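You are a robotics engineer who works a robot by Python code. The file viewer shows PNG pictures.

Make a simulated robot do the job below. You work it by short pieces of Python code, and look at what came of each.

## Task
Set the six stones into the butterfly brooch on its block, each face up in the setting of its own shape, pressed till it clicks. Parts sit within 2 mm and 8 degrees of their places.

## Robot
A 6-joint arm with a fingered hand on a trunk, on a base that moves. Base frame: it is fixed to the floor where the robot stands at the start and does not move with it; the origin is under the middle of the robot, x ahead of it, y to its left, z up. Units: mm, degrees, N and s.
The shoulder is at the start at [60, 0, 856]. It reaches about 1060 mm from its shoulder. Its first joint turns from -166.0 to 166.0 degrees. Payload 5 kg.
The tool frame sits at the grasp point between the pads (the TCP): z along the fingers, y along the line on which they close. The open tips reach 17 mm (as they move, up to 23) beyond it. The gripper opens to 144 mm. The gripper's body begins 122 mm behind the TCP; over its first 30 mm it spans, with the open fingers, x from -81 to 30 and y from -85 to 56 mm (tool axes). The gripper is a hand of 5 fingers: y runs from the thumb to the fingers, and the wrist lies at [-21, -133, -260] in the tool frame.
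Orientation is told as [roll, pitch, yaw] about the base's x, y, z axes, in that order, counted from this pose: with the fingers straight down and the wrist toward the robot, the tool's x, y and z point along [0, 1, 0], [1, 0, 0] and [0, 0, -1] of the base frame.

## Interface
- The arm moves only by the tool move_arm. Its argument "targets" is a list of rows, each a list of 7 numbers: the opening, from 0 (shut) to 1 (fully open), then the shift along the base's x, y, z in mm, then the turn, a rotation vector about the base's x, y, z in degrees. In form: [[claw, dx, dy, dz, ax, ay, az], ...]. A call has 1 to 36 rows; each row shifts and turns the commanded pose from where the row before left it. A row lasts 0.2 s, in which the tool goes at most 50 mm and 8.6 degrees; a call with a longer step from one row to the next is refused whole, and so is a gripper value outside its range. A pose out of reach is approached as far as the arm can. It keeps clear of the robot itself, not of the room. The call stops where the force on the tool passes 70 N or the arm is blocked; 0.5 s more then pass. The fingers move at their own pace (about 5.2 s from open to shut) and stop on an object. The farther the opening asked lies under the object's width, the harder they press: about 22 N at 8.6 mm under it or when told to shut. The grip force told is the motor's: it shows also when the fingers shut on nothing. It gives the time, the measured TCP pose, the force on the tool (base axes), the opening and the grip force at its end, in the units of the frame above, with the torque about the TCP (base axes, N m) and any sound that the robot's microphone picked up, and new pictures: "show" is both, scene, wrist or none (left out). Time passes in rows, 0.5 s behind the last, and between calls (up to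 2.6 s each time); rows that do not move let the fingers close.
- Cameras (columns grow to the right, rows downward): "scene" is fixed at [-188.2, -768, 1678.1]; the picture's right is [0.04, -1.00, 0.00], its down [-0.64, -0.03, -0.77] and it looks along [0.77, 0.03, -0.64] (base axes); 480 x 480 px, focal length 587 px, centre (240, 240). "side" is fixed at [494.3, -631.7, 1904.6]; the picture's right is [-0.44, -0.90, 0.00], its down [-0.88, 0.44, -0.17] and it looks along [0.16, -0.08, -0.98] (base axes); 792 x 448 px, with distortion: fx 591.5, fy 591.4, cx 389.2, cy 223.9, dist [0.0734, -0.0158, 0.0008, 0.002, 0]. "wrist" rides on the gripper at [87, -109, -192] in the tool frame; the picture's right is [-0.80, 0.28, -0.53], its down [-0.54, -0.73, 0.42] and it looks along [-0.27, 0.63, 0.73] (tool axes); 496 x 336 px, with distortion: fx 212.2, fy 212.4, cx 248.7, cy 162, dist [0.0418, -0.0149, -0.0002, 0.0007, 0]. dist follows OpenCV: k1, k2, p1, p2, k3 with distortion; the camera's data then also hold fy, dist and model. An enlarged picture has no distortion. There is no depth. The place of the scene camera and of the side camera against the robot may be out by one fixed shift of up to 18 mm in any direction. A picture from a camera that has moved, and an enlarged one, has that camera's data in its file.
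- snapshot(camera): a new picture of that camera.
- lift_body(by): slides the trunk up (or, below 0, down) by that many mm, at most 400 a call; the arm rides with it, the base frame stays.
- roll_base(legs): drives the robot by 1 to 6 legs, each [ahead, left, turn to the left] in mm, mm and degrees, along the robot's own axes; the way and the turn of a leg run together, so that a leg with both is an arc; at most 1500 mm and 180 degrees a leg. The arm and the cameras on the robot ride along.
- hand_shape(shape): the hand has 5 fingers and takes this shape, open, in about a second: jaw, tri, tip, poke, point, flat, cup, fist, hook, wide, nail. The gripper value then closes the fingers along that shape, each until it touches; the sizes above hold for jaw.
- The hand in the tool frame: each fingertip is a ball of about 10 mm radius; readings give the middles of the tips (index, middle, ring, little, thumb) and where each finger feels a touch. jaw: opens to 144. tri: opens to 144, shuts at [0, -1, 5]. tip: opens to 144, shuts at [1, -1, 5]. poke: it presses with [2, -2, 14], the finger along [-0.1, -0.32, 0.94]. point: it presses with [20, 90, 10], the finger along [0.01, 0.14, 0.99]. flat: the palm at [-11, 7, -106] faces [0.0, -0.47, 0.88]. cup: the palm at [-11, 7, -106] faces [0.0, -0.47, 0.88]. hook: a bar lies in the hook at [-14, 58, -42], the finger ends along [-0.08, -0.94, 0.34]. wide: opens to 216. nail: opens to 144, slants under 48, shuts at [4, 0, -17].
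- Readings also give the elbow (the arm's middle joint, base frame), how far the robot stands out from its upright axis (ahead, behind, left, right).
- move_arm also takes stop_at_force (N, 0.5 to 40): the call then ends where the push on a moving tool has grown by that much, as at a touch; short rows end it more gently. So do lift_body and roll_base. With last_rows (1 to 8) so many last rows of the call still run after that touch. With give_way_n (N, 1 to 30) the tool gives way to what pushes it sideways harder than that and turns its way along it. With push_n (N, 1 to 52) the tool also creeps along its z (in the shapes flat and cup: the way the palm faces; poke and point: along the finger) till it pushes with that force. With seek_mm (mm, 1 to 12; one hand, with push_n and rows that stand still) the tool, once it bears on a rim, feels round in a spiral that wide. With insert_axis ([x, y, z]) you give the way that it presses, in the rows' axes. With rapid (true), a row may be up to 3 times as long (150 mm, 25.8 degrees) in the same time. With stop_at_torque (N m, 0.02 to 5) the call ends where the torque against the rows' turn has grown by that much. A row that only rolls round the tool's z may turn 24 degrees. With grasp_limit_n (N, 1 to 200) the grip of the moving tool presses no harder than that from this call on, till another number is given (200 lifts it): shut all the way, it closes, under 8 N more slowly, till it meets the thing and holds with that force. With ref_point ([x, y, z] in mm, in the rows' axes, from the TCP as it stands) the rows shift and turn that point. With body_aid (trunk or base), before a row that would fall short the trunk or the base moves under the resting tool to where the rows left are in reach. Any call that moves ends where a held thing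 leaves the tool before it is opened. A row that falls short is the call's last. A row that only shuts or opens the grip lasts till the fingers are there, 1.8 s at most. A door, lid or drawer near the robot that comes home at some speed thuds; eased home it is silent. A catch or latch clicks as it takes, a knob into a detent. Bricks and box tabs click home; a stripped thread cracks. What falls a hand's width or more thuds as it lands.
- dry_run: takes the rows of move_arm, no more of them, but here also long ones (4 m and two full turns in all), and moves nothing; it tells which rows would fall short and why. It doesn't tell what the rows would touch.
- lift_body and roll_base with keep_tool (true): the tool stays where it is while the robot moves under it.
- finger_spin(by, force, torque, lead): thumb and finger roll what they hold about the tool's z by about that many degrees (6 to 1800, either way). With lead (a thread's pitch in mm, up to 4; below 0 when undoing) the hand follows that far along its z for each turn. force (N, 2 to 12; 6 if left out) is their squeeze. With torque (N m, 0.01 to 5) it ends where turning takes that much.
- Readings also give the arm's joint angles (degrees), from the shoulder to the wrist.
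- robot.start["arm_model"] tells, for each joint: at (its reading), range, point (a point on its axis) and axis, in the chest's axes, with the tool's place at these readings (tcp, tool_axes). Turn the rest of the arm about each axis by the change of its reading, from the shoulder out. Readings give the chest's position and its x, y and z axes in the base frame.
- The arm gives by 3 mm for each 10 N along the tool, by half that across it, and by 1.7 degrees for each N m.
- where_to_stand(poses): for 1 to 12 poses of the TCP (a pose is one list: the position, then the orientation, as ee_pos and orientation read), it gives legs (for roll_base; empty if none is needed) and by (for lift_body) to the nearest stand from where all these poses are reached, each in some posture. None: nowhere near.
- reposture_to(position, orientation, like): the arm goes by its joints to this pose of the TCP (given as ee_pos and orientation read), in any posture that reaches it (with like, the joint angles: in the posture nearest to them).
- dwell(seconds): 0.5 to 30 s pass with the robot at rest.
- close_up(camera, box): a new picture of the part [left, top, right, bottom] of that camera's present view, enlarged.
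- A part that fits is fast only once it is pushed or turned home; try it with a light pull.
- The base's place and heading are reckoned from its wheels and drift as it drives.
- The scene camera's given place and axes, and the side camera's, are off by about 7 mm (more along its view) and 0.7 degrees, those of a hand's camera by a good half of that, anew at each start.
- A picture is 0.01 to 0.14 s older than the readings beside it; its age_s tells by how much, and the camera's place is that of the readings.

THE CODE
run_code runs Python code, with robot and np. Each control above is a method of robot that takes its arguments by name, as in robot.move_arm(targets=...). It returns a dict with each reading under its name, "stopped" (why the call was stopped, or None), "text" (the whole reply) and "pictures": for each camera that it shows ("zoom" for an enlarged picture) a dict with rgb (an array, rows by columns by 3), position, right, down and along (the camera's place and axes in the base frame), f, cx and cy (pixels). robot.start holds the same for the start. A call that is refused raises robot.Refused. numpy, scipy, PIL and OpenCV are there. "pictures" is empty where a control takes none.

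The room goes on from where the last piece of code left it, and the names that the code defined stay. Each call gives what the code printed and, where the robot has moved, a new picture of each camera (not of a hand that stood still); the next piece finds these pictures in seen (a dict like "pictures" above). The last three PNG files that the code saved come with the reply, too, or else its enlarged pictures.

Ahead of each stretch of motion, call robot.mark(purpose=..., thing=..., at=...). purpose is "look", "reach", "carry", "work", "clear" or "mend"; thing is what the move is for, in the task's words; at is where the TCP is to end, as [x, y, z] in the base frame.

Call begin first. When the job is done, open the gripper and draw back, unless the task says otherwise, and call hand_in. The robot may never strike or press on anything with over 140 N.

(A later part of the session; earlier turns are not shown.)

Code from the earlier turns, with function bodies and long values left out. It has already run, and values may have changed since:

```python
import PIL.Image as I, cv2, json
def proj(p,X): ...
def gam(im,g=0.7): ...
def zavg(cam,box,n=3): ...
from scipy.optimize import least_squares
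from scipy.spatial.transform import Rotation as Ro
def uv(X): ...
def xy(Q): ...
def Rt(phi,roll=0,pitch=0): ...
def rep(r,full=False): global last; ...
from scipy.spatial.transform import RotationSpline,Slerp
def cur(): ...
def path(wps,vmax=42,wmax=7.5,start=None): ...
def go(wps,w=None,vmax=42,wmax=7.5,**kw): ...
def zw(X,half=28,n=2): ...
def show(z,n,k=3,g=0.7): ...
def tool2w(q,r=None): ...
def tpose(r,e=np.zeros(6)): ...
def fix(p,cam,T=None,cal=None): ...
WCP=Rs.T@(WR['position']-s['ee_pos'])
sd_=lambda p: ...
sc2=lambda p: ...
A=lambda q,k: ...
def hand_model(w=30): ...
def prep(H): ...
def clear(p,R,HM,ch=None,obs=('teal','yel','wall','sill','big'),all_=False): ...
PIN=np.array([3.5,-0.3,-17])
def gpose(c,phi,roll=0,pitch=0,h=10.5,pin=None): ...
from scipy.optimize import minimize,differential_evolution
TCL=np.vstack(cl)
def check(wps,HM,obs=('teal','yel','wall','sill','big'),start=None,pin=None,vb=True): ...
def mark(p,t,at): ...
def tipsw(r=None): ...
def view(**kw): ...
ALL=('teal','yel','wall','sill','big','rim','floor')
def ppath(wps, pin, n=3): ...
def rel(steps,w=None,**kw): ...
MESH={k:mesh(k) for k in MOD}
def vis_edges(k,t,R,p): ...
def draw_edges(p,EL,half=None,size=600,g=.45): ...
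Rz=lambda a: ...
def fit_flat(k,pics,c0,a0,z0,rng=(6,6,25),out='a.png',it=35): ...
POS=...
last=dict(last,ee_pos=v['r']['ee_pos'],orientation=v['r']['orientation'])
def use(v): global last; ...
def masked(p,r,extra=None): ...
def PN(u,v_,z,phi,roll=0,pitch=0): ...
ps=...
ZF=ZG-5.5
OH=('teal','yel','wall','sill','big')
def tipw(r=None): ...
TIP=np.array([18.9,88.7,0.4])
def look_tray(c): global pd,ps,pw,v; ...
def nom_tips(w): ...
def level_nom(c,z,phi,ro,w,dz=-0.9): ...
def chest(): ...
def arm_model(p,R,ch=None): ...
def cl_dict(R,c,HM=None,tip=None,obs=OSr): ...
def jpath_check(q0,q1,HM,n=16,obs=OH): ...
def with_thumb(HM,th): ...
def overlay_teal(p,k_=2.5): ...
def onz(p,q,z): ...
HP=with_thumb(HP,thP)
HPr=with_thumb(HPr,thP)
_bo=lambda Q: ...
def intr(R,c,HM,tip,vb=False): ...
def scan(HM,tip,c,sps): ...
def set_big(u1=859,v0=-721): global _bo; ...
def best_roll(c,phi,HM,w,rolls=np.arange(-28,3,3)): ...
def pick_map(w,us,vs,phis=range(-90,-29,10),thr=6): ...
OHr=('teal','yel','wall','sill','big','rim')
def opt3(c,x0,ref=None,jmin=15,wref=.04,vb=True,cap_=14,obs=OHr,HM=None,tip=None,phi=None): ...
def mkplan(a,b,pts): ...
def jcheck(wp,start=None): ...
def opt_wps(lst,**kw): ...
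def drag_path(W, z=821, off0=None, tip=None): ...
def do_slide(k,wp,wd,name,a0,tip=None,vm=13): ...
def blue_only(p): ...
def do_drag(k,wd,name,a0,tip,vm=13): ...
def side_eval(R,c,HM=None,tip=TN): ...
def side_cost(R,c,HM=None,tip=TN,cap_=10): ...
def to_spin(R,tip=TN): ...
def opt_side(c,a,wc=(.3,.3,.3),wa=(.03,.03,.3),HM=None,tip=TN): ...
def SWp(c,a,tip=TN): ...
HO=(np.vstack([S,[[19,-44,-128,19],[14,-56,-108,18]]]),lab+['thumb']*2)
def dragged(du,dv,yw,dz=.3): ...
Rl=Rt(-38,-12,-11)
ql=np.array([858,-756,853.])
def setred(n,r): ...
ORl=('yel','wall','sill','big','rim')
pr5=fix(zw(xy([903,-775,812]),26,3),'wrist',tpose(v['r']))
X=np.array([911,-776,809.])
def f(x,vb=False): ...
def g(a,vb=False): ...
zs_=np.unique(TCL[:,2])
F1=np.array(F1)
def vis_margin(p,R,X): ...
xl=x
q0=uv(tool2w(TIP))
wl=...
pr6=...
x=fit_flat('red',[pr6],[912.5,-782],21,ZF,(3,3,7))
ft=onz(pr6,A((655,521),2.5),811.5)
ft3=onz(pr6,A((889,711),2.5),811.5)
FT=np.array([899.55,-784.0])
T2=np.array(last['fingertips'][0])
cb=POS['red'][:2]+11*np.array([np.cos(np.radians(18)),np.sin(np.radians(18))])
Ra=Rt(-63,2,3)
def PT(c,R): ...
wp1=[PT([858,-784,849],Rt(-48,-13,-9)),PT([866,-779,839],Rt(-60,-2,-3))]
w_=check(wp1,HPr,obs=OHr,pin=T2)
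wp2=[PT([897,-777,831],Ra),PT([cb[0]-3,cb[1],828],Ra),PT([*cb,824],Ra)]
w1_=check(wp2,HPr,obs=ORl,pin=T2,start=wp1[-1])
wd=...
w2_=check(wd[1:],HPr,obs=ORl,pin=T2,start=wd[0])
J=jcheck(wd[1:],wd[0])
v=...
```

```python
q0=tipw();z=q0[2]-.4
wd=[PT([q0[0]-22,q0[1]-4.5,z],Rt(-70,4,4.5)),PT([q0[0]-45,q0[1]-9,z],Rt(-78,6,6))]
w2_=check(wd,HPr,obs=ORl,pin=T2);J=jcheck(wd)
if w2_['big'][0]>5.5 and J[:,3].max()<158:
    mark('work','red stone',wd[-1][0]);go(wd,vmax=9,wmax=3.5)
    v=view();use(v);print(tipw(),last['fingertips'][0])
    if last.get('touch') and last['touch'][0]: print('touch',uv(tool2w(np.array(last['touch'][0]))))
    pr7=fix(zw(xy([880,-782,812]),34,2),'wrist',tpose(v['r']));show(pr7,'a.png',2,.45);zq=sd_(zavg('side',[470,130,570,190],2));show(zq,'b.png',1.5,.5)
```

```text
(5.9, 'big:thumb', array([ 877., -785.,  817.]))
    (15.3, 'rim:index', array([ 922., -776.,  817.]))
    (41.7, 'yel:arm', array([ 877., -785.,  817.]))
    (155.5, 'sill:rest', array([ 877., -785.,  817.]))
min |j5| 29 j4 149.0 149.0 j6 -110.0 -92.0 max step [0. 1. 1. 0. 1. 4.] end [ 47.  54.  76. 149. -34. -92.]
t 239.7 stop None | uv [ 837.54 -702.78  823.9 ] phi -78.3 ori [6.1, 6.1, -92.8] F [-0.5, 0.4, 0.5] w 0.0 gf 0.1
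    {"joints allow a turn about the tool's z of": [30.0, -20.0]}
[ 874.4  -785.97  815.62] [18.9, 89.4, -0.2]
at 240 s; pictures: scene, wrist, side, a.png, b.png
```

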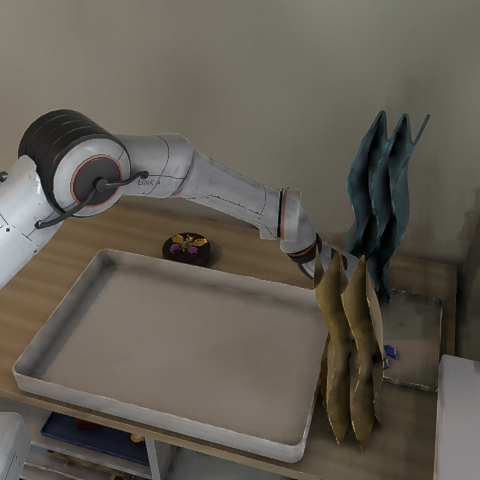

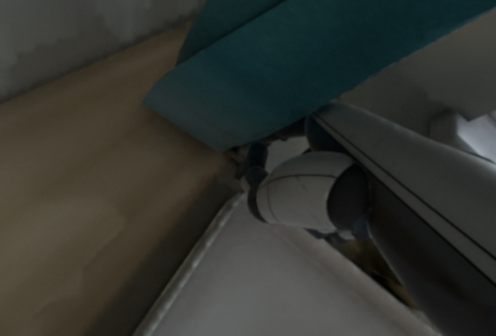

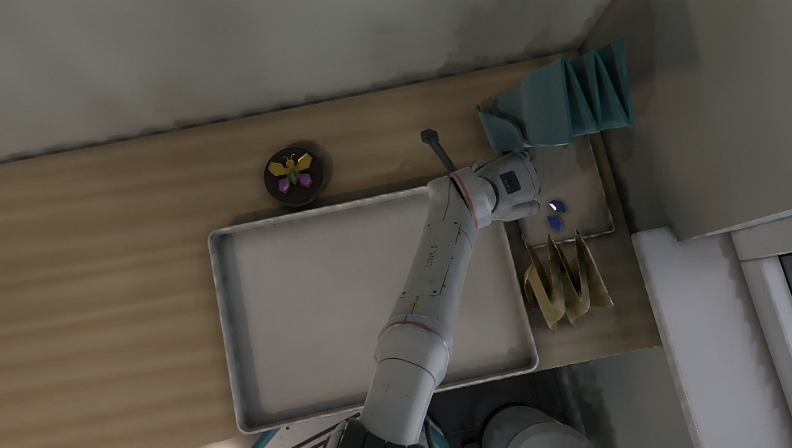

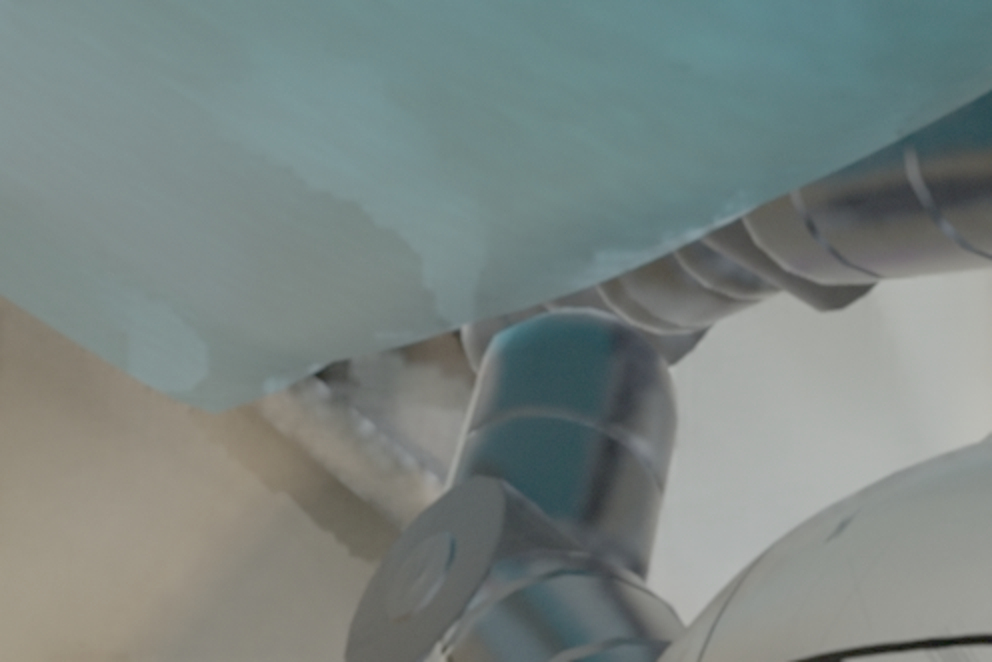

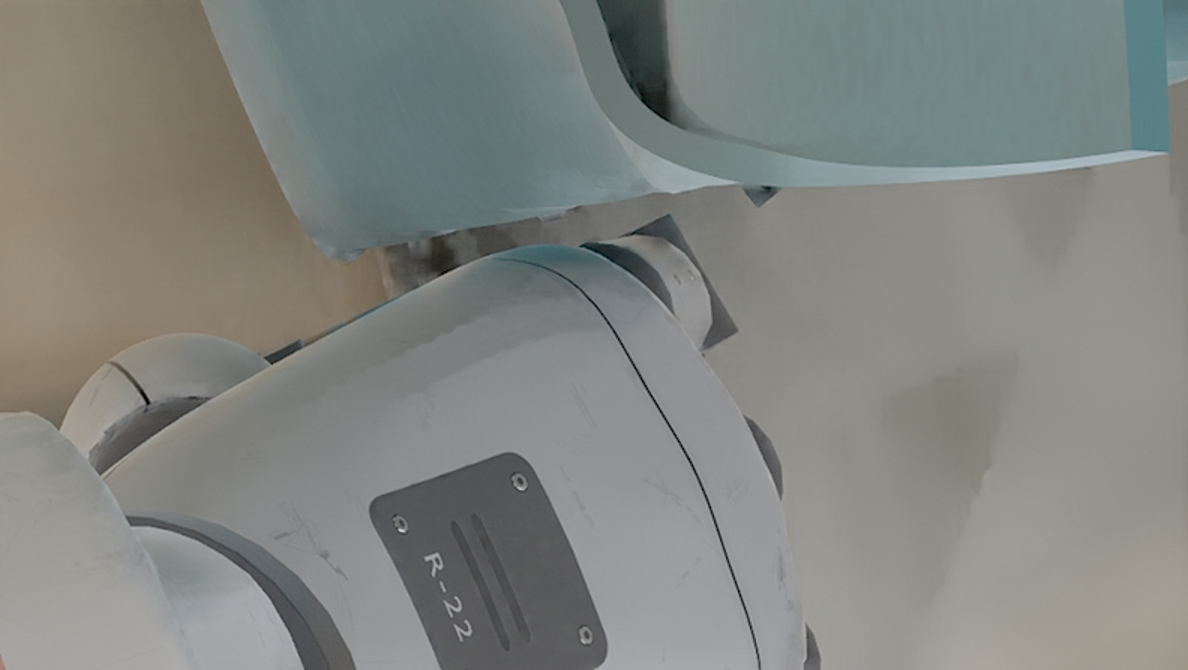

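```python
zs1=sc2(zavg('scene',[350,270,430,350],4));zw1=fix(zavg('wrist',[228,120,308,190],4),'wrist',tpose(v['r']));zq=sd_(zavg('side',[480,130,570,190],4))
def redmap(p,k_=1.5):
    a=cv2.GaussianBlur(np.asarray(p['rgb']).astype('float32'),(0,0),1.2);m=(a[...,0]-(a[...,1]*1.5-a[...,2]*.5))/(a.sum(2)+10);m=np.clip(128+(m-np.median(m))*2500,0,255).astype(np.uint8)
    im=gam(p['rgb'],.45).copy()
    for c_ in([863,-788,809],):
        q=proj(p,xy(c_))[0];cv2.circle(im,tuple(q.astype(int).tolist()),4,(255,0,0),1)
    return cv2.resize(np.hstack([im,np.dstack([m]*3)]),None,fx=k_,fy=k_)
I.fromarray(redmap(zs1)).save('a.png');I.fromarray(redmap(zw1,1.8)).save('b.png');I.fromarray(redmap(zq,1.2)).save('c.png')
```

```text
at 240 s; pictures: a.png, b.png, c.png
```

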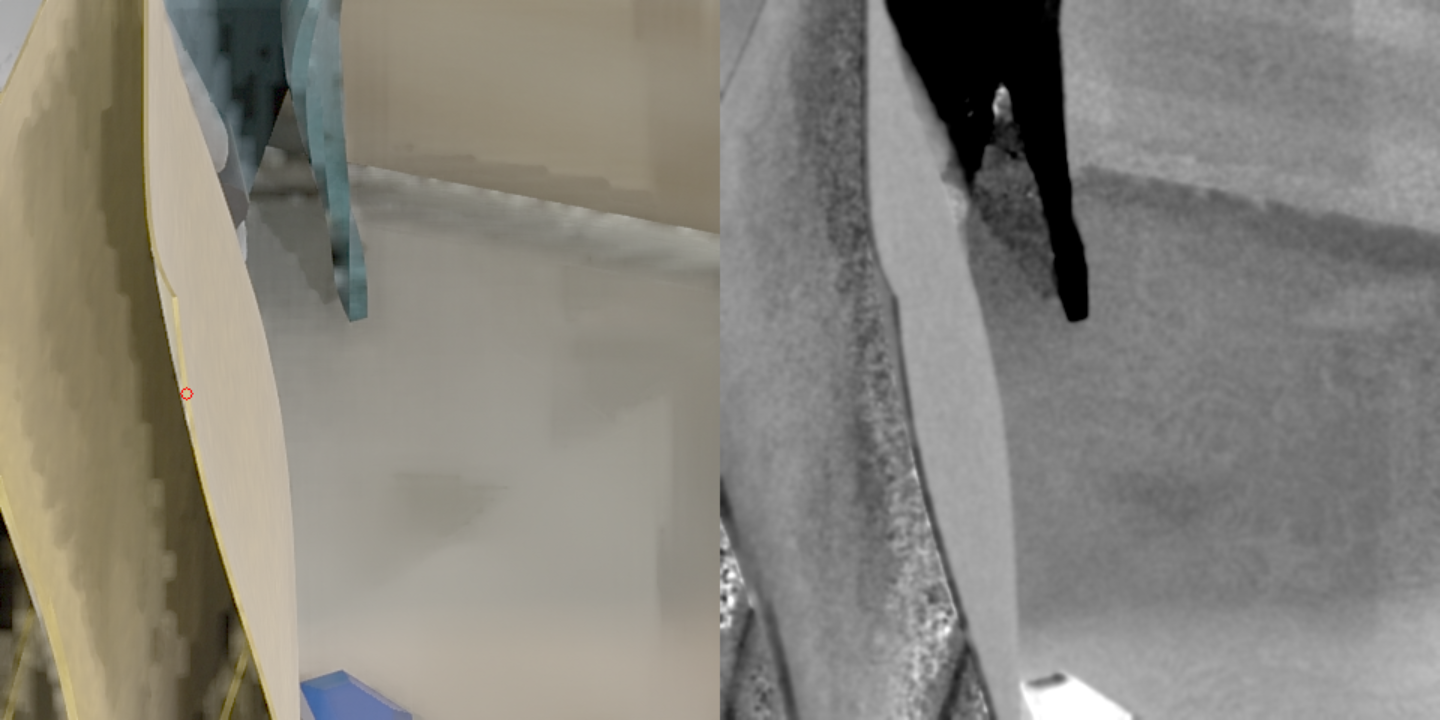

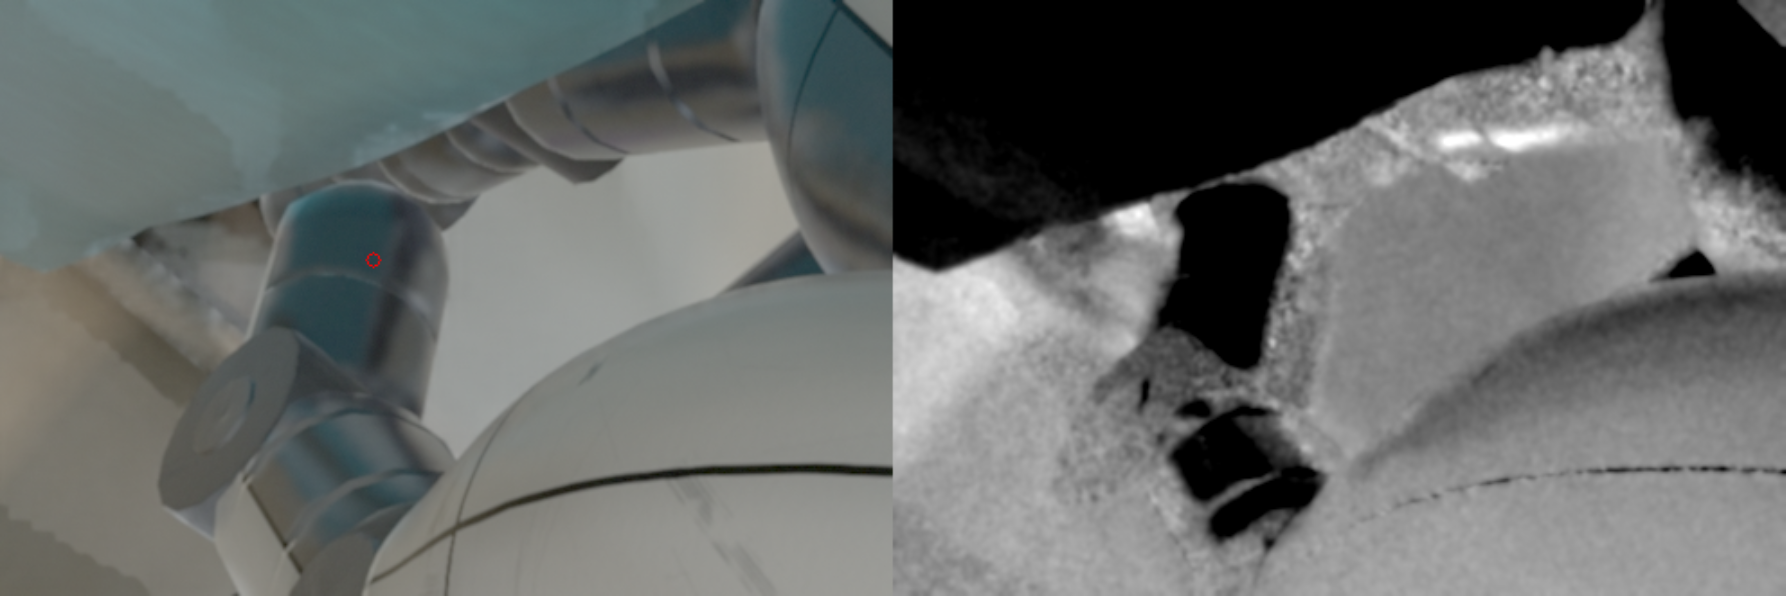

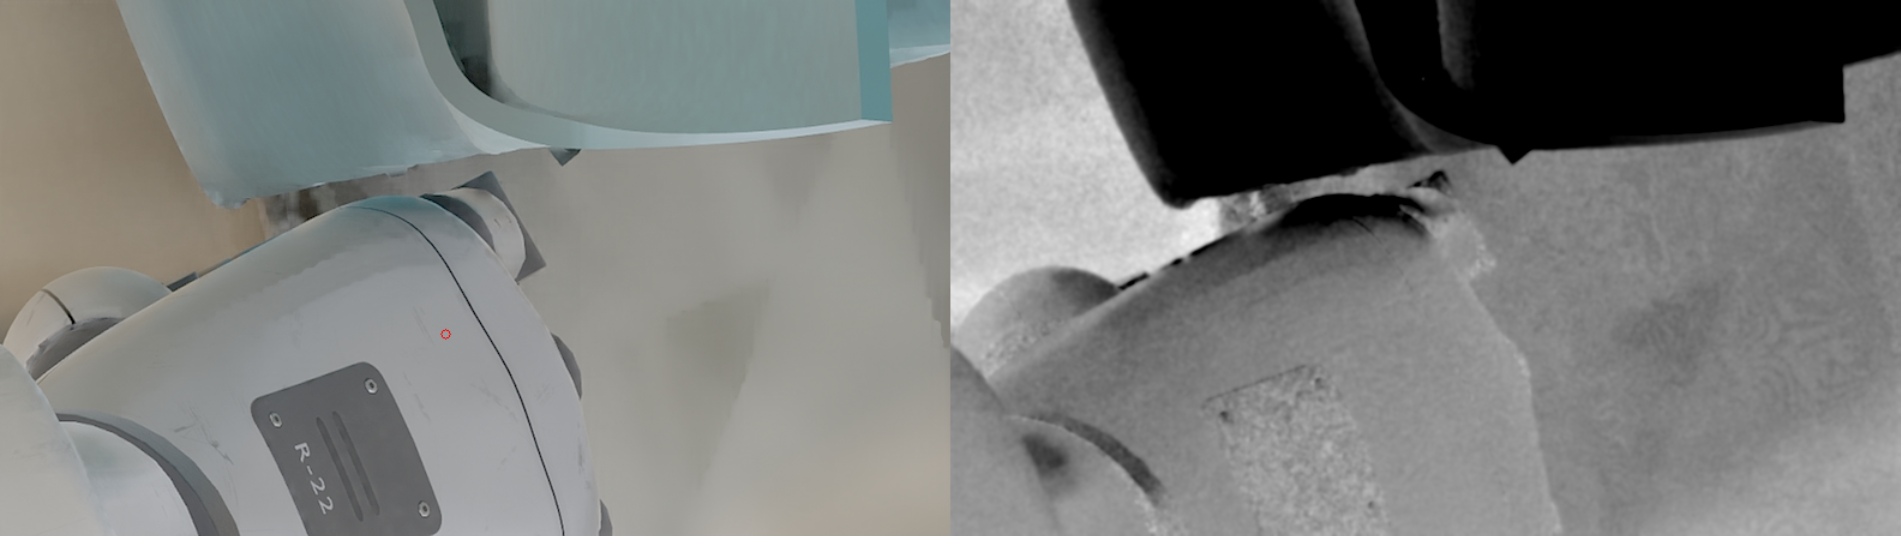

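```python
q0=uv(tool2w(T2));z=816.4
wd=[PT([q0[0]-22,q0[1]-5.5,z],Rt(-80,6.5,6.3)),PT([q0[0]-45,q0[1]-13,z],Rt(-80,5,6.3))]
w2_=check(wd,HPr,obs=ORl,pin=T2);J=jcheck(wd)
if w2_['big'][0]>4.3 and J[:,3].max()<158:
    go(wd,vmax=9,wmax=3.5)
    v=view();use(v);print(tipw(),last['fingertips'][0])
    pr7=fix(zw(xy([865,-785,812]),50,3),'wrist',tpose(v['r']));show(pr7,'a.png',2.5,.45);zq=sd_(zavg('side',[470,130,570,190],2));show(zq,'b.png',1.5,.5)
```

```text
(3.6, 'big:thumb', array([ 871., -786.,  816.]))
    (20.4, 'yel:arm', array([ 831., -798.,  816.]))
    (20.5, 'rim:index', array([ 876., -785.,  815.]))
    (130.5, 'sill:rest', array([ 831., -798.,  816.]))
min |j5| 32 j4 146.0 149.0 j6 -92.0 -89.0 max step [1. 1. 3. 2. 1. 1.] end [ 49.  51.  83. 146. -32. -90.]
at 240 s; pictures: none, as the robot has not moved
```

```python
wd=[PT([q0[0]-12,q0[1]-3,z],Rt(-79,6.5,7.5)),PT([q0[0]-45,q0[1]-13,z],Rt(-80,5,7.3))]
w2_=check(wd,HPr,obs=ORl,pin=T2);J=jcheck(wd)
if w2_['big'][0]>3.3 and J[:,3].max()<158:
    go(wd,vmax=9,wmax=3.5)
    v=view();use(v);print(tipw(),last['fingertips'][0])
    pr7=fix(zw(xy([865,-785,812]),50,3),'wrist',tpose(v['r']));show(pr7,'a.png',2.5,.45);zq=sd_(zavg('side',[470,130,570,190],2));show(zq,'b.png',1.5,.5)
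```

```text
(4.2, 'big:thumb', array([ 876., -785.,  815.]))
    (17.0, 'yel:arm', array([ 831., -798.,  816.]))
    (20.5, 'rim:index', array([ 876., -785.,  815.]))
    (128.8, 'sill:rest', array([ 831., -798.,  816.]))
min |j5| 32 j4 149.0 152.0 j6 -94.0 -92.0 max step [1. 1. 2. 2. 1. 2.] end [ 50.  51.  82. 149. -33. -92.]
t 241.4 stop None | uv [ 794.66 -715.52  826.2 ] phi -80.0 ori [4.9, 7.4, -94.5] F [0.4, -0.3, -0.4] w 0.0 gf 0.1
    {"joints allow a turn about the tool's z of": [30.0, -10.0]}
[ 829.75 -798.58  816.41] [18.9, 89.4, -0.2]
at 241 s; pictures: scene, wrist, side, a.png, b.png
```

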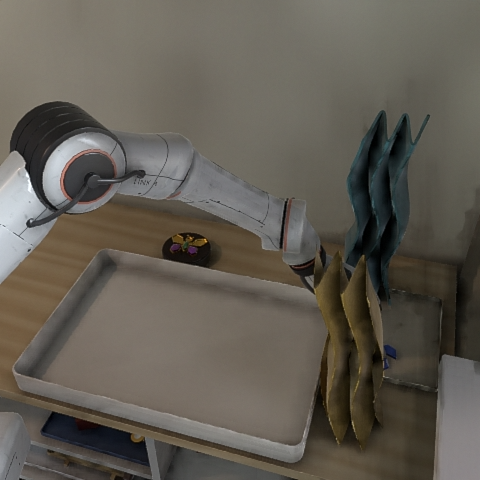

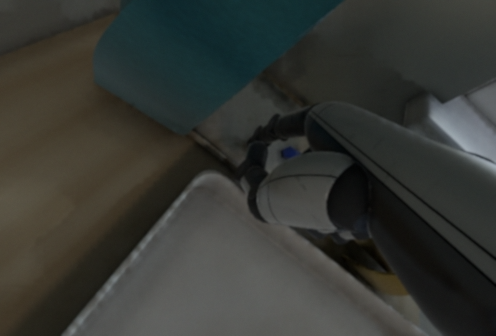

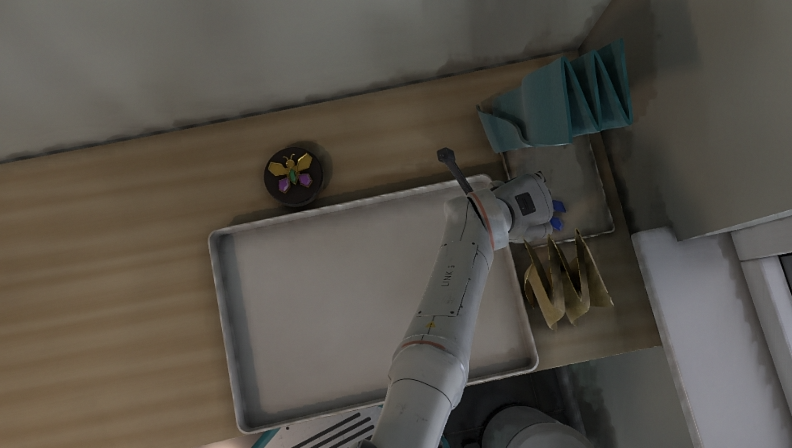

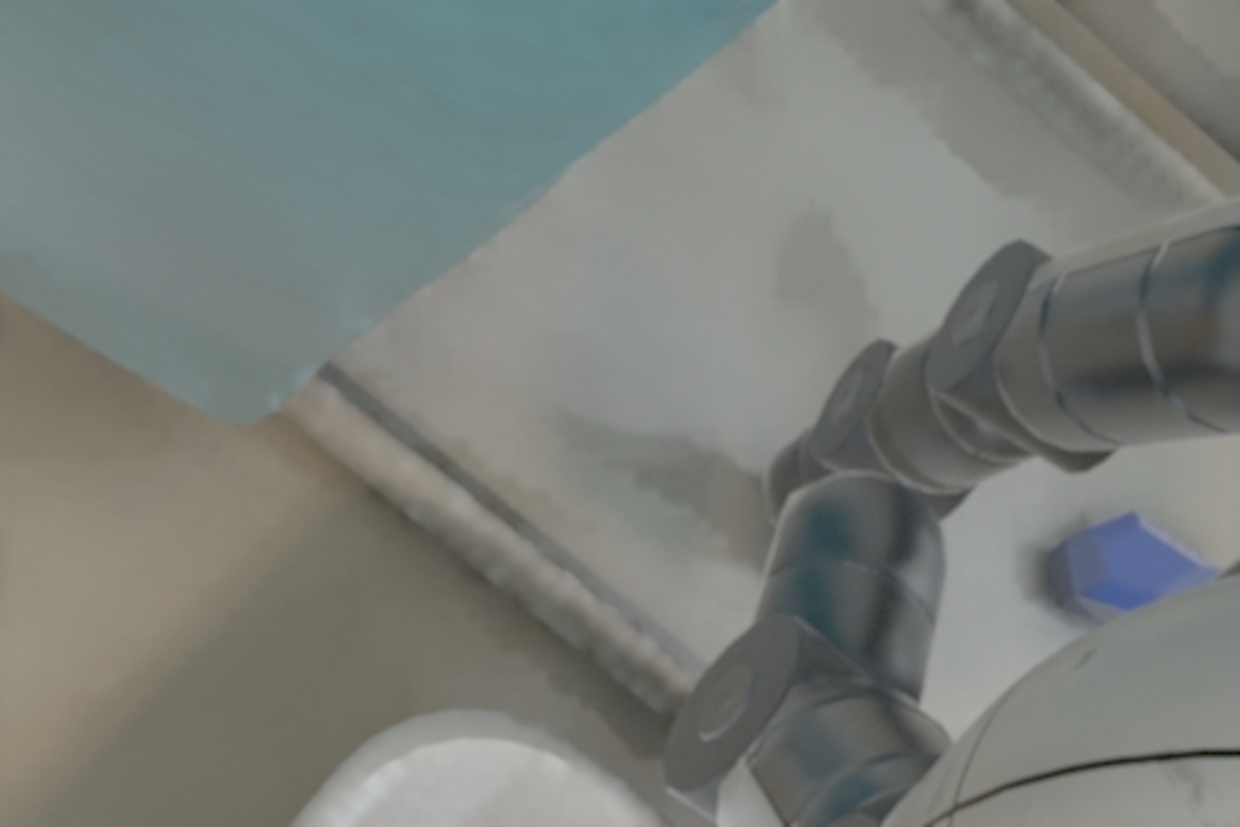

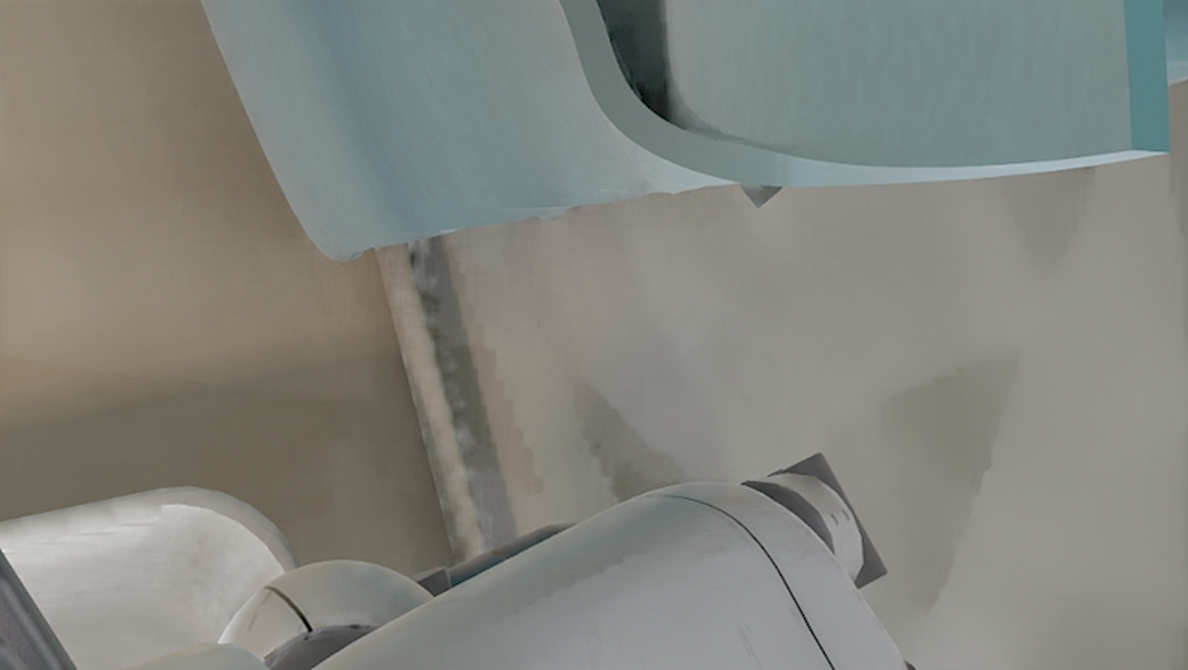

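```python
q0=uv(tool2w(T2))
wl=[PT(q0+[1,0,8],cur()[1]),PT(q0+[2,-2,30],Rt(-72,-3,1))];w_=check(wl,HPr,obs=OHr,pin=T2);J=jcheck(wl)
mark('look','red stone',wl[-1][0]);go(wl,vmax=10,wmax=4)
v=view();use(v)
pr7=fix(zw(xy([860,-785,812]),50,3),'wrist',tpose(v['r']));show(pr7,'a.png',2.5,.45)
```

```text
(5.8, 'big:thumb', array([ 831., -798.,  816.]))
    (16.7, 'yel:arm', array([ 831., -798.,  816.]))
    (19.4, 'teal:palm', array([ 833., -800.,  846.]))
    (31.7, 'rim:index', array([ 831., -798.,  816.]))
min |j5| 33 j4 136.0 150.0 j6 -94.0 -90.0 max step [1. 1. 1. 5. 1. 2.] end [ 48.  48.  85. 136. -35. -90.]
t 243.3 stop None | uv [ 787.   -721.43  849.6 ] phi -72.2 ori [-2.8, 1.1, -86.7] F [-0.4, -0.8, -0.7] w 0.0 gf 0.0
    {"joints allow a turn about the tool's z of": [50.0, -20.0]}
at 243 s; pictures: scene, wrist, side, a.png
```

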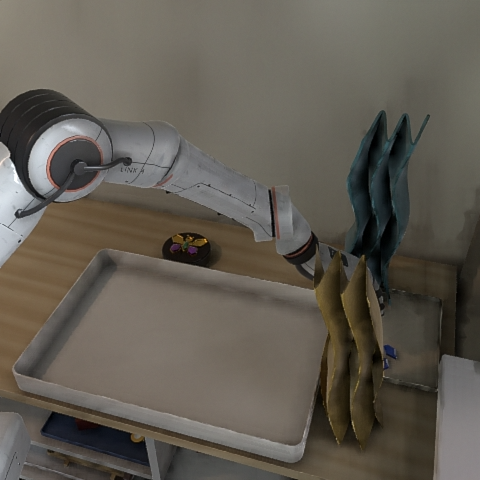

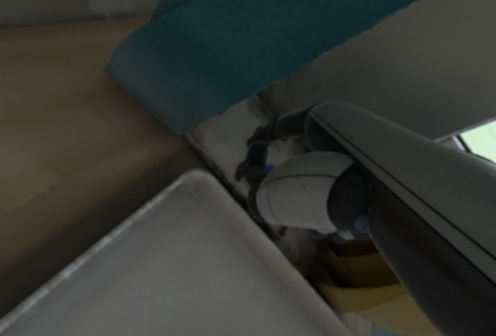

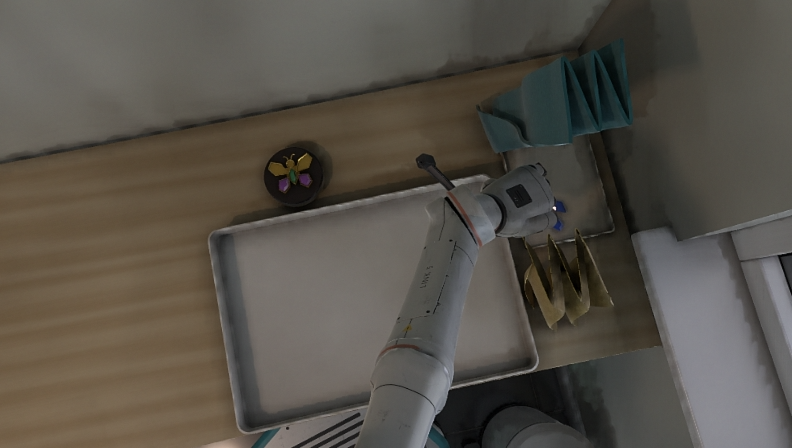

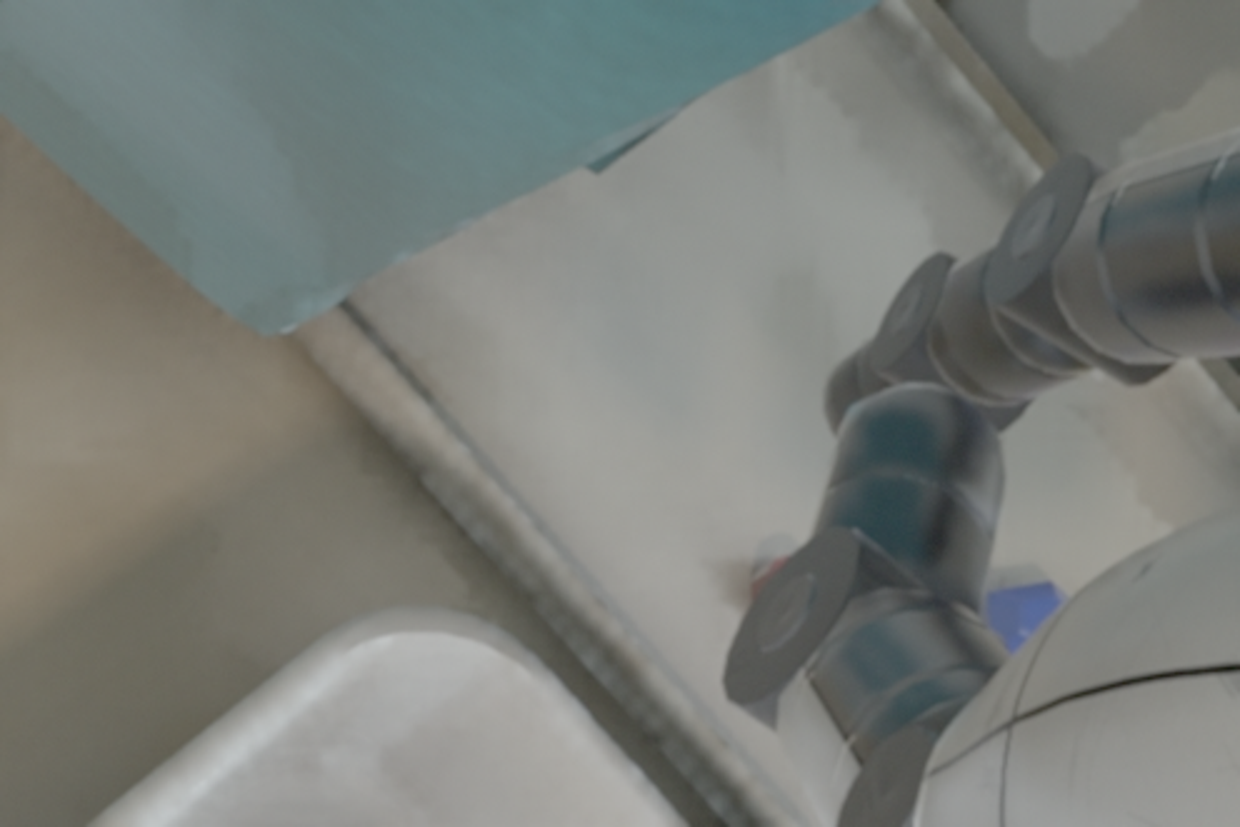

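```python
pr8=fix(zw(xy([818,-798,809]),16,4),'wrist',tpose(v['r']));show(pr8,'b.png',2.5,.45)
x=fit_flat('red',[pr8],[818,-798],0,ZF,(4,4,23))
HM=prep(hand_model(12))
for c_ in([818,-798],[812,-806],[812,-812]):
    print(c_,[(phi,b) for phi in range(-130,-29,10) for b in[best_roll(c_,phi,HM,12,np.arange(-27,25,3))] if b[0]>0])
```

```text
red uv,angle [ 816.37 -802.94    1.53] score 0.16
[818, -798] []
[812, -806] [(-60, (1.1, np.int64(-9), 'teal:palm'))]
[812, -812] [(-90, (5.7, np.int64(-3), 'teal:cam')), (-80, (13.4, np.int64(-3), 'yel:arm')), (-70, (5.3, np.int64(-6), 'yel:arm'))]
at 243 s; pictures: b.png, a.png
```

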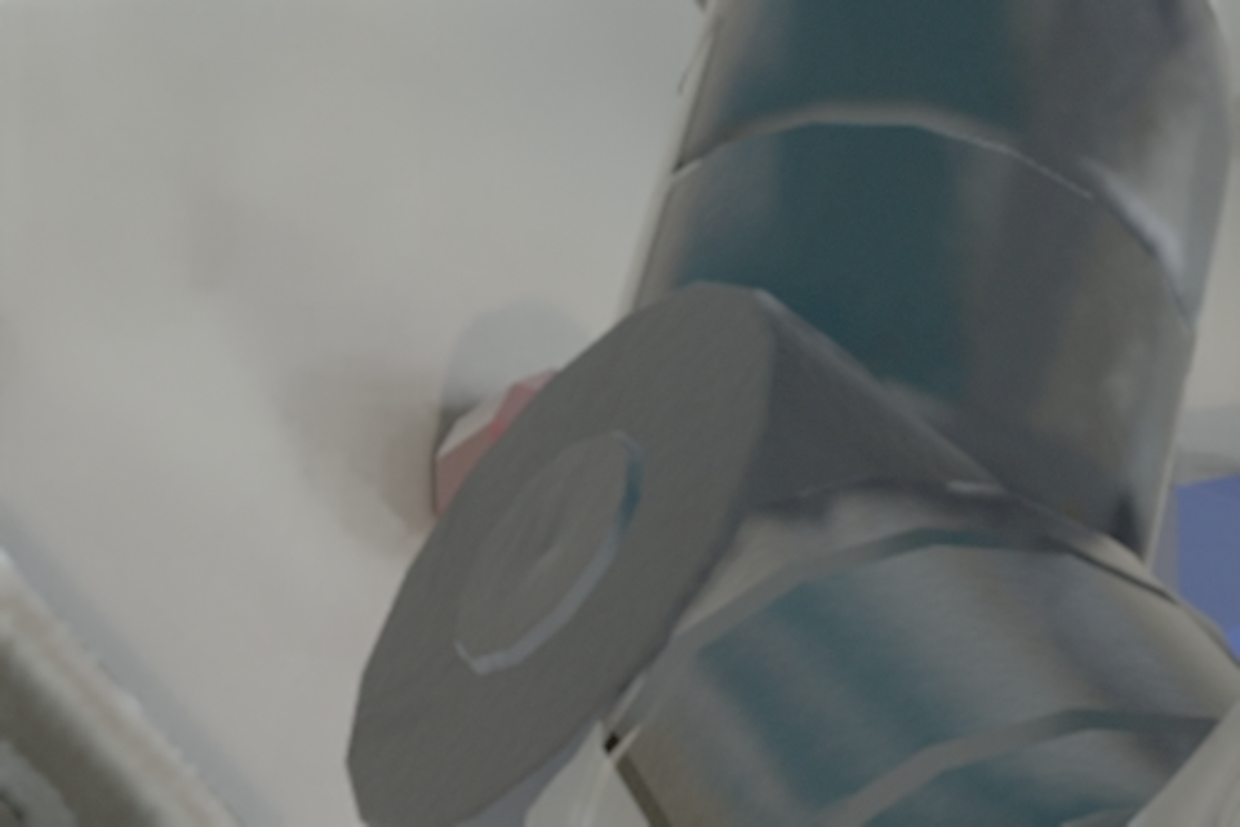

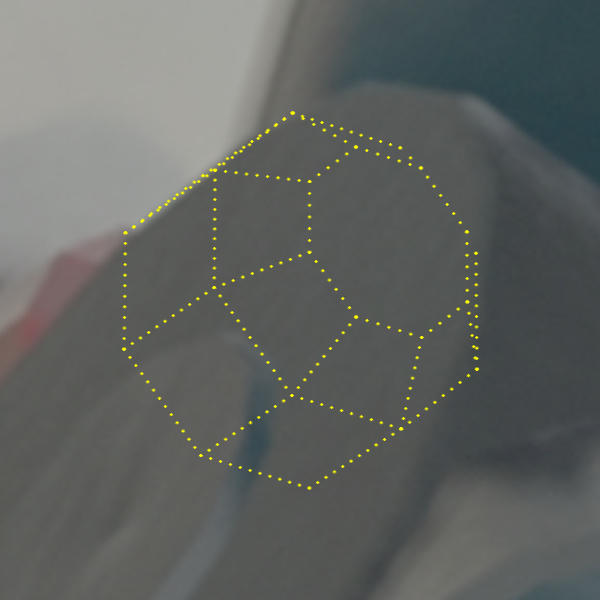

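```python
def fit_red(p,pts,c0,z0=None):
    # pts: (level 0/1/2, vertex number, pixel)
    z0=z0 or ZF;Vt=MESH['red'][0]
    def f(x): return np.concatenate([proj(p,xy([x[0],x[1],z0])+Rz(x[2])@Vt[8*l+i%8])[0]-q for l,i,q in pts])
    r=min([least_squares(f,[*c0,a]) for a in range(0,360,60)],key=lambda r:r.cost);print(r.x,r.fun.round(1));return r.x
x=fit_red(pr8,[(0,0,A((436,458),2.5)),(0,1,A((436,516),2.5)),(1,0,A((494,421),2.5)),(1,-1,A((512,385),2.5))],[820,-790])
I.fromarray(draw_edges(pr8,[vis_edges('red',xy([*x[:2],ZF]),Rz(x[2]),pr8)])).save('a.png')
```

```text
[ 818.02 -792.63    8.12] [-2.2 -0.8  0.3  5.6 -4.  -1.   6.1 -3.9]
at 243 s; pictures: a.png
```

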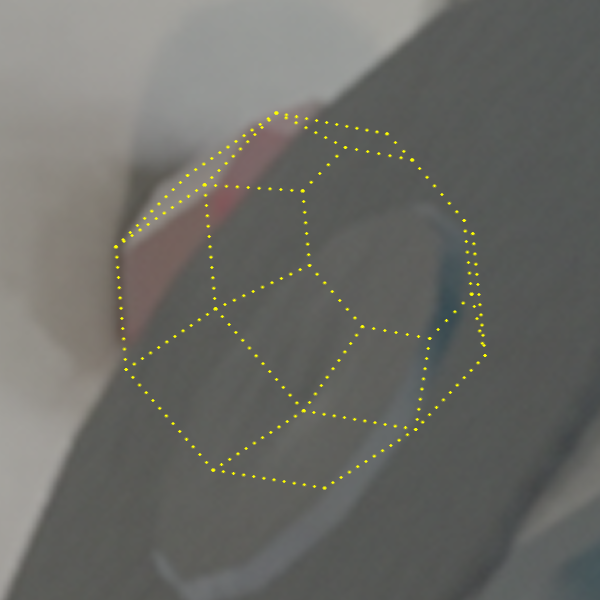

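```python
POS['red']=np.array([818.3,-793,8.]);T2=np.array(last['fingertips'][0])
for hd in(-90,-98):
    dn=np.array([np.cos(np.radians(hd)),np.sin(np.radians(hd))]);cs=[np.r_[POS['red'][:2]+dn*s,816.3] for s in(-17,-4,10)]
    def g(a,vb=False):
        ds=[cl_dict(Rt(*a),c,obs=OHr) for c in cs]
        if any(d is None for d,q in ds): return 1e3
        e=np.array([min(d['big'],d['yel']+2,d['teal']+2) for d,q in ds]);j4=max(q[3] for d,q in ds)
        if vb: print(hd,a.round(),e,j4)
        return -min(e.min(),7)+max(0,j4-158)+.15*abs(a[0]-hd)+.1*abs(a[1])+.05*a[2]
    for a in([-92,10,8],[-85,5,9]):
        a=np.array(a,float);a=minimize(g,a,method='Nelder-Mead',options=dict(initial_simplex=np.vstack([a,a+np.eye(3)*3]),maxfev=150)).x;g(a,True)
```

```text
-90 [-90.  10.  12.] [ 7.  10.3 10.9] 157.9998323376542
-90 [-90.   9.  12.] [ 6.9 10.2 10.8] 157.9999307726501
-98 [-98.   9.  12.] [ 7.  10.4 14.8] 157.99932782013434
-98 [-98.   9.  12.] [ 7.  10.4 14.8] 157.98134388597487
at 243 s; pictures: none, as the robot has not moved
```

```python
hd=-97;dn=np.array([np.cos(np.radians(hd)),np.sin(np.radians(hd))]);Rp=Rt(-97,9,11.5);c0=POS['red'][:2]-dn*18
wp=[PT([c0[0]+3,c0[1]-4,838],Rt(-92,7,9.5)),PT([*c0,827],Rp),PT([*c0,817],Rp)];w_=check(wp,HPr,obs=OHr,pin=T2);J=jcheck(wp)
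if w_['big'][0]>5.5 and J[:,3].max()<160:
    mark('reach','red stone',wp[-1][0]);go(wp,vmax=10,wmax=5);v=view();use(v);print(tipw())
    if np.linalg.norm(last['wrist_force'])<2.5:
        c1=POS['red'][:2]+dn*11;wd=[PT([*(c0+dn*3),816.8],Rp),PT([*c1,816.8],Rp)]
        mark('work','red stone',wd[-1][0]);go(wd,vmax=6,wmax=3);look_tray(tipw()[:2]+dn*13)
```

```text
(6.2, 'big:thumb', array([ 820., -775.,  817.]))
    (14.3, 'rim:index', array([ 820., -775.,  817.]))
    (18.9, 'teal:palm', array([ 832., -801.,  847.]))
    (23.6, 'yel:palm', array([ 832., -801.,  847.]))
min |j5| 35 j4 136.0 156.0 j6 -90.0 -73.0 max step [0. 1. 1. 3. 1. 3.] end [ 46.  51.  80. 155. -42. -73.]
t 245.5 stop None | uv [ 812.64 -686.39  832.5 ] phi -96.8 ori [8.9, 11.2, -111.3] F [0.2, 0.3, 0.5] w 0.0 gf 0.0
    {"joints allow a turn about the tool's z of": [10.0, -30.0]}
[ 820.69 -775.58  818.17]
t 246.9 stop None | uv [ 808.08 -715.88  831.6 ] phi -96.9 ori [8.9, 11.3, -111.4] F [0.1, -0.7, -1.2] w 0.0 gf 0.1
    {"joints allow a turn about the tool's z of": [10.0, -30.0]}
tip [ 815.98 -805.75  817.14] [ 815.7  -804.57  816.85] [18.9, 89.4, -0.2]
at 247 s; pictures: scene, wrist, side, b.png
```

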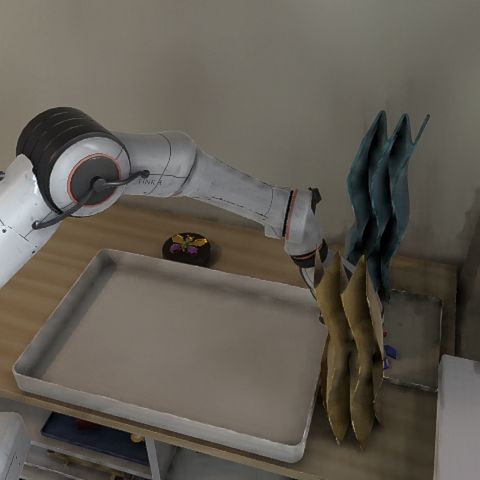

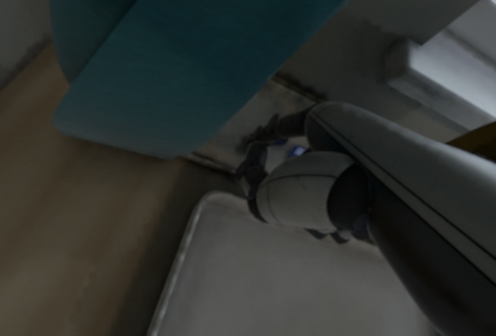

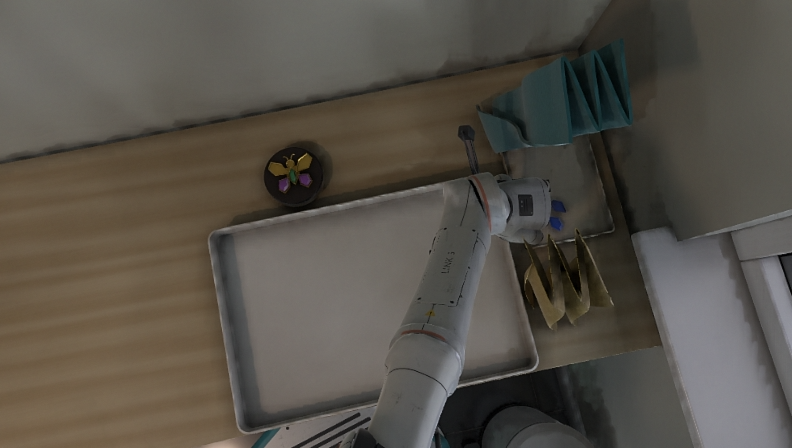

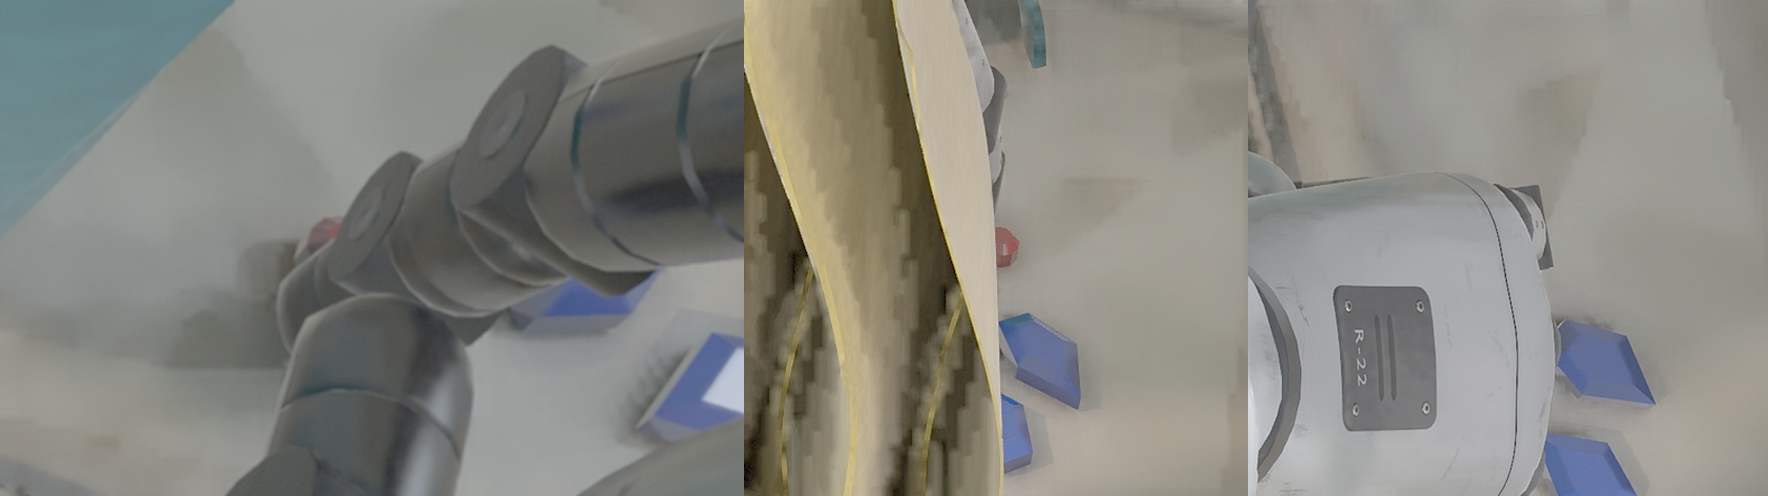

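```python
cr=onz(ps,A((1003-744,240),1.05),ZF+8)[:2];print(cr);POS['red']=np.r_[cr,0]
phi,ro=-80,-3
res=[(min(clear(*gpose(xy([u,v_,805]),ph,r_,pi,h=h),H_,obs=ALL)[0] for H_ in(HO,HP)),u,v_,h,ph,r_,pi) for u in(800,810) for v_ in(-800,-770) for h in (58,68) for ph in(-90,-82) for r_ in(-3,3) for pi in(0,6)]
b=max(res,key=lambda r:min(r[0],11)-.05*r[3]-.02*abs(r[2]+800));print(b);_,u,v_,h,ph,r_,pi=b
wp=[(cur()[0]+xy([0,2,9]),cur()[1]),gpose(xy([u,v_,805]),ph,r_,pi,h=h)];w_=check(wp,HPr,obs=OHr,pin=TIP);J=jcheck(wp)
P,R,D=path(wp,4,2);print(np.array([uv(p+r@T2) for p,r in zip(P,R)])[:12].round().tolist())
```

```text
[ 815.31 -819.53]
(2.4, 800, -770, 68, -90, -3, 6)
    (10.7, 'teal:arm', array([ 814., -857.,  846.]))
    (15.3, 'big:rest', array([ 816., -805.,  817.]))
    (21.5, 'yel:arm', array([ 816., -805.,  817.]))
    (37.6, 'rim:thumb', array([ 816., -805.,  817.]))
min |j5| 42 j4 157.0 159.0 j6 -89.0 -77.0 max step [0. 2. 4. 1. 3. 3.] end [ 50.  58.  63. 158. -56. -89.]
[[816.0, -806.0, 817.0], [816.0, -805.0, 818.0], [816.0, -805.0, 820.0], [816.0, -804.0, 823.0], [816.0, -804.0, 825.0], [816.0, -804.0, 827.0], [816.0, -804.0, 828.0], [816.0, -804.0, 829.0], [816.0, -805.0, 830.0], [816.0, -805.0, 831.0], [816.0, -806.0, 832.0], [816.0, -807.0, 833.0]]
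at 247 s; pictures: none, as the robot has not moved
```

```python
sw0=SWp([812,-800,860],[-76,38,20]);print(clear(*sw0,HO,obs=ALL),clear(*sw0,HP,obs=ALL))
wp=[(cur()[0]+xy([0,2,9]),cur()[1]),sw0];w_=check(wp,HPr,obs=OHr,pin=TIP);J=jcheck(wp)
wq=[PN(812,-755,882,-88,3,-2),PN(812,-795,864,-84,0,-3)];wr=[level_nom(cr,ZF+22,phi,ro,16)]
wa=check(wq[:1],HO,obs=OH,pin=PIN,start=sw0);wb=check(wq,prep(hand_model(50)),obs=OH,pin=PIN,start=sw0);wc=check(wr,prep(hand_model(16)),obs=OH,pin=PIN,start=wq[-1]);J2=jcheck(wq+wr,sw0)
if min(x[0] for w in(w_,wb,wc) for x in w.values())>5 and wa['big'][0]>0 and J2[:,3].max()<160 and min(clear(*sw0,HO,obs=ALL)[0],clear(*sw0,HP,obs=ALL)[0])>7:
    mark('reach','red stone',level_nom(cr,ZF+11.3,phi,ro,16)[0]);go(wp,vmax=16,wmax=5);rep(robot.hand_shape(shape='nail'))
    go(wq,w=16,vmax=4.5,wmax=1.2);print(last['fingertips'])
    if last['gripper_width']<30:
        go(wr,vmax=12,wmax=4);v=view();pw=masked(fix(v['tips'],'wrist',tpose(v['r'])),v['r']);show(v['tips'],'b.png',2.5,.45);print(tipsw(v['r']),last['fingertips'])
```

```text
(10.6, 'big:thumb') (18.6, 'teal:thumb')
    (15.3, 'big:rest', array([ 816., -805.,  817.]))
    (18.6, 'teal:thumb', array([ 829., -809.,  866.]))
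    (21.5, 'yel:arm', array([ 816., -805.,  817.]))
    (37.6, 'rim:thumb', array([ 816., -805.,  817.]))
min |j5| 42 j4 143.0 158.0 j6 -78.0 -68.0 max step [1. 1. 2. 7. 1. 5.] end [ 46.  49.  81. 143. -42. -68.]
    (-0.5, 'big:thumb', array([ 812., -755.,  882.]))
    (12.4, 'teal:thumb', array([ 812., -755.,  882.]))
    (30.4, 'yel:palm', array([ 817., -720.,  886.]))
    (115.3, 'wall:index', array([ 812., -755.,  882.]))
    (10.3, 'teal:palm', array([ 812., -775.,  875.]))
    (12.3, 'big:thumb', array([ 812., -795.,  864.]))
    (25.5, 'yel:arm', array([ 812., -795.,  864.]))
    (84.8, 'wall:index', array([ 812., -795.,  864.]))
    (4.7, 'teal:arm', array([ 815., -820.,  828.]))
    (6.8, 'yel:arm', array([ 815., -820.,  828.]))
    (21.5, 'big:thumb', array([ 812., -797.,  861.]))
    (68.4, 'sill:rest', array([ 815., -820.,  828.]))
min |j5| 42 j4 138.0 143.0 j6 -91.0 -68.0 max step [1. 3. 4. 2. 1. 4.] end [ 51.  65.  59. 143. -44. -91.]
at 247 s; pictures: none, as the robot has not moved
```

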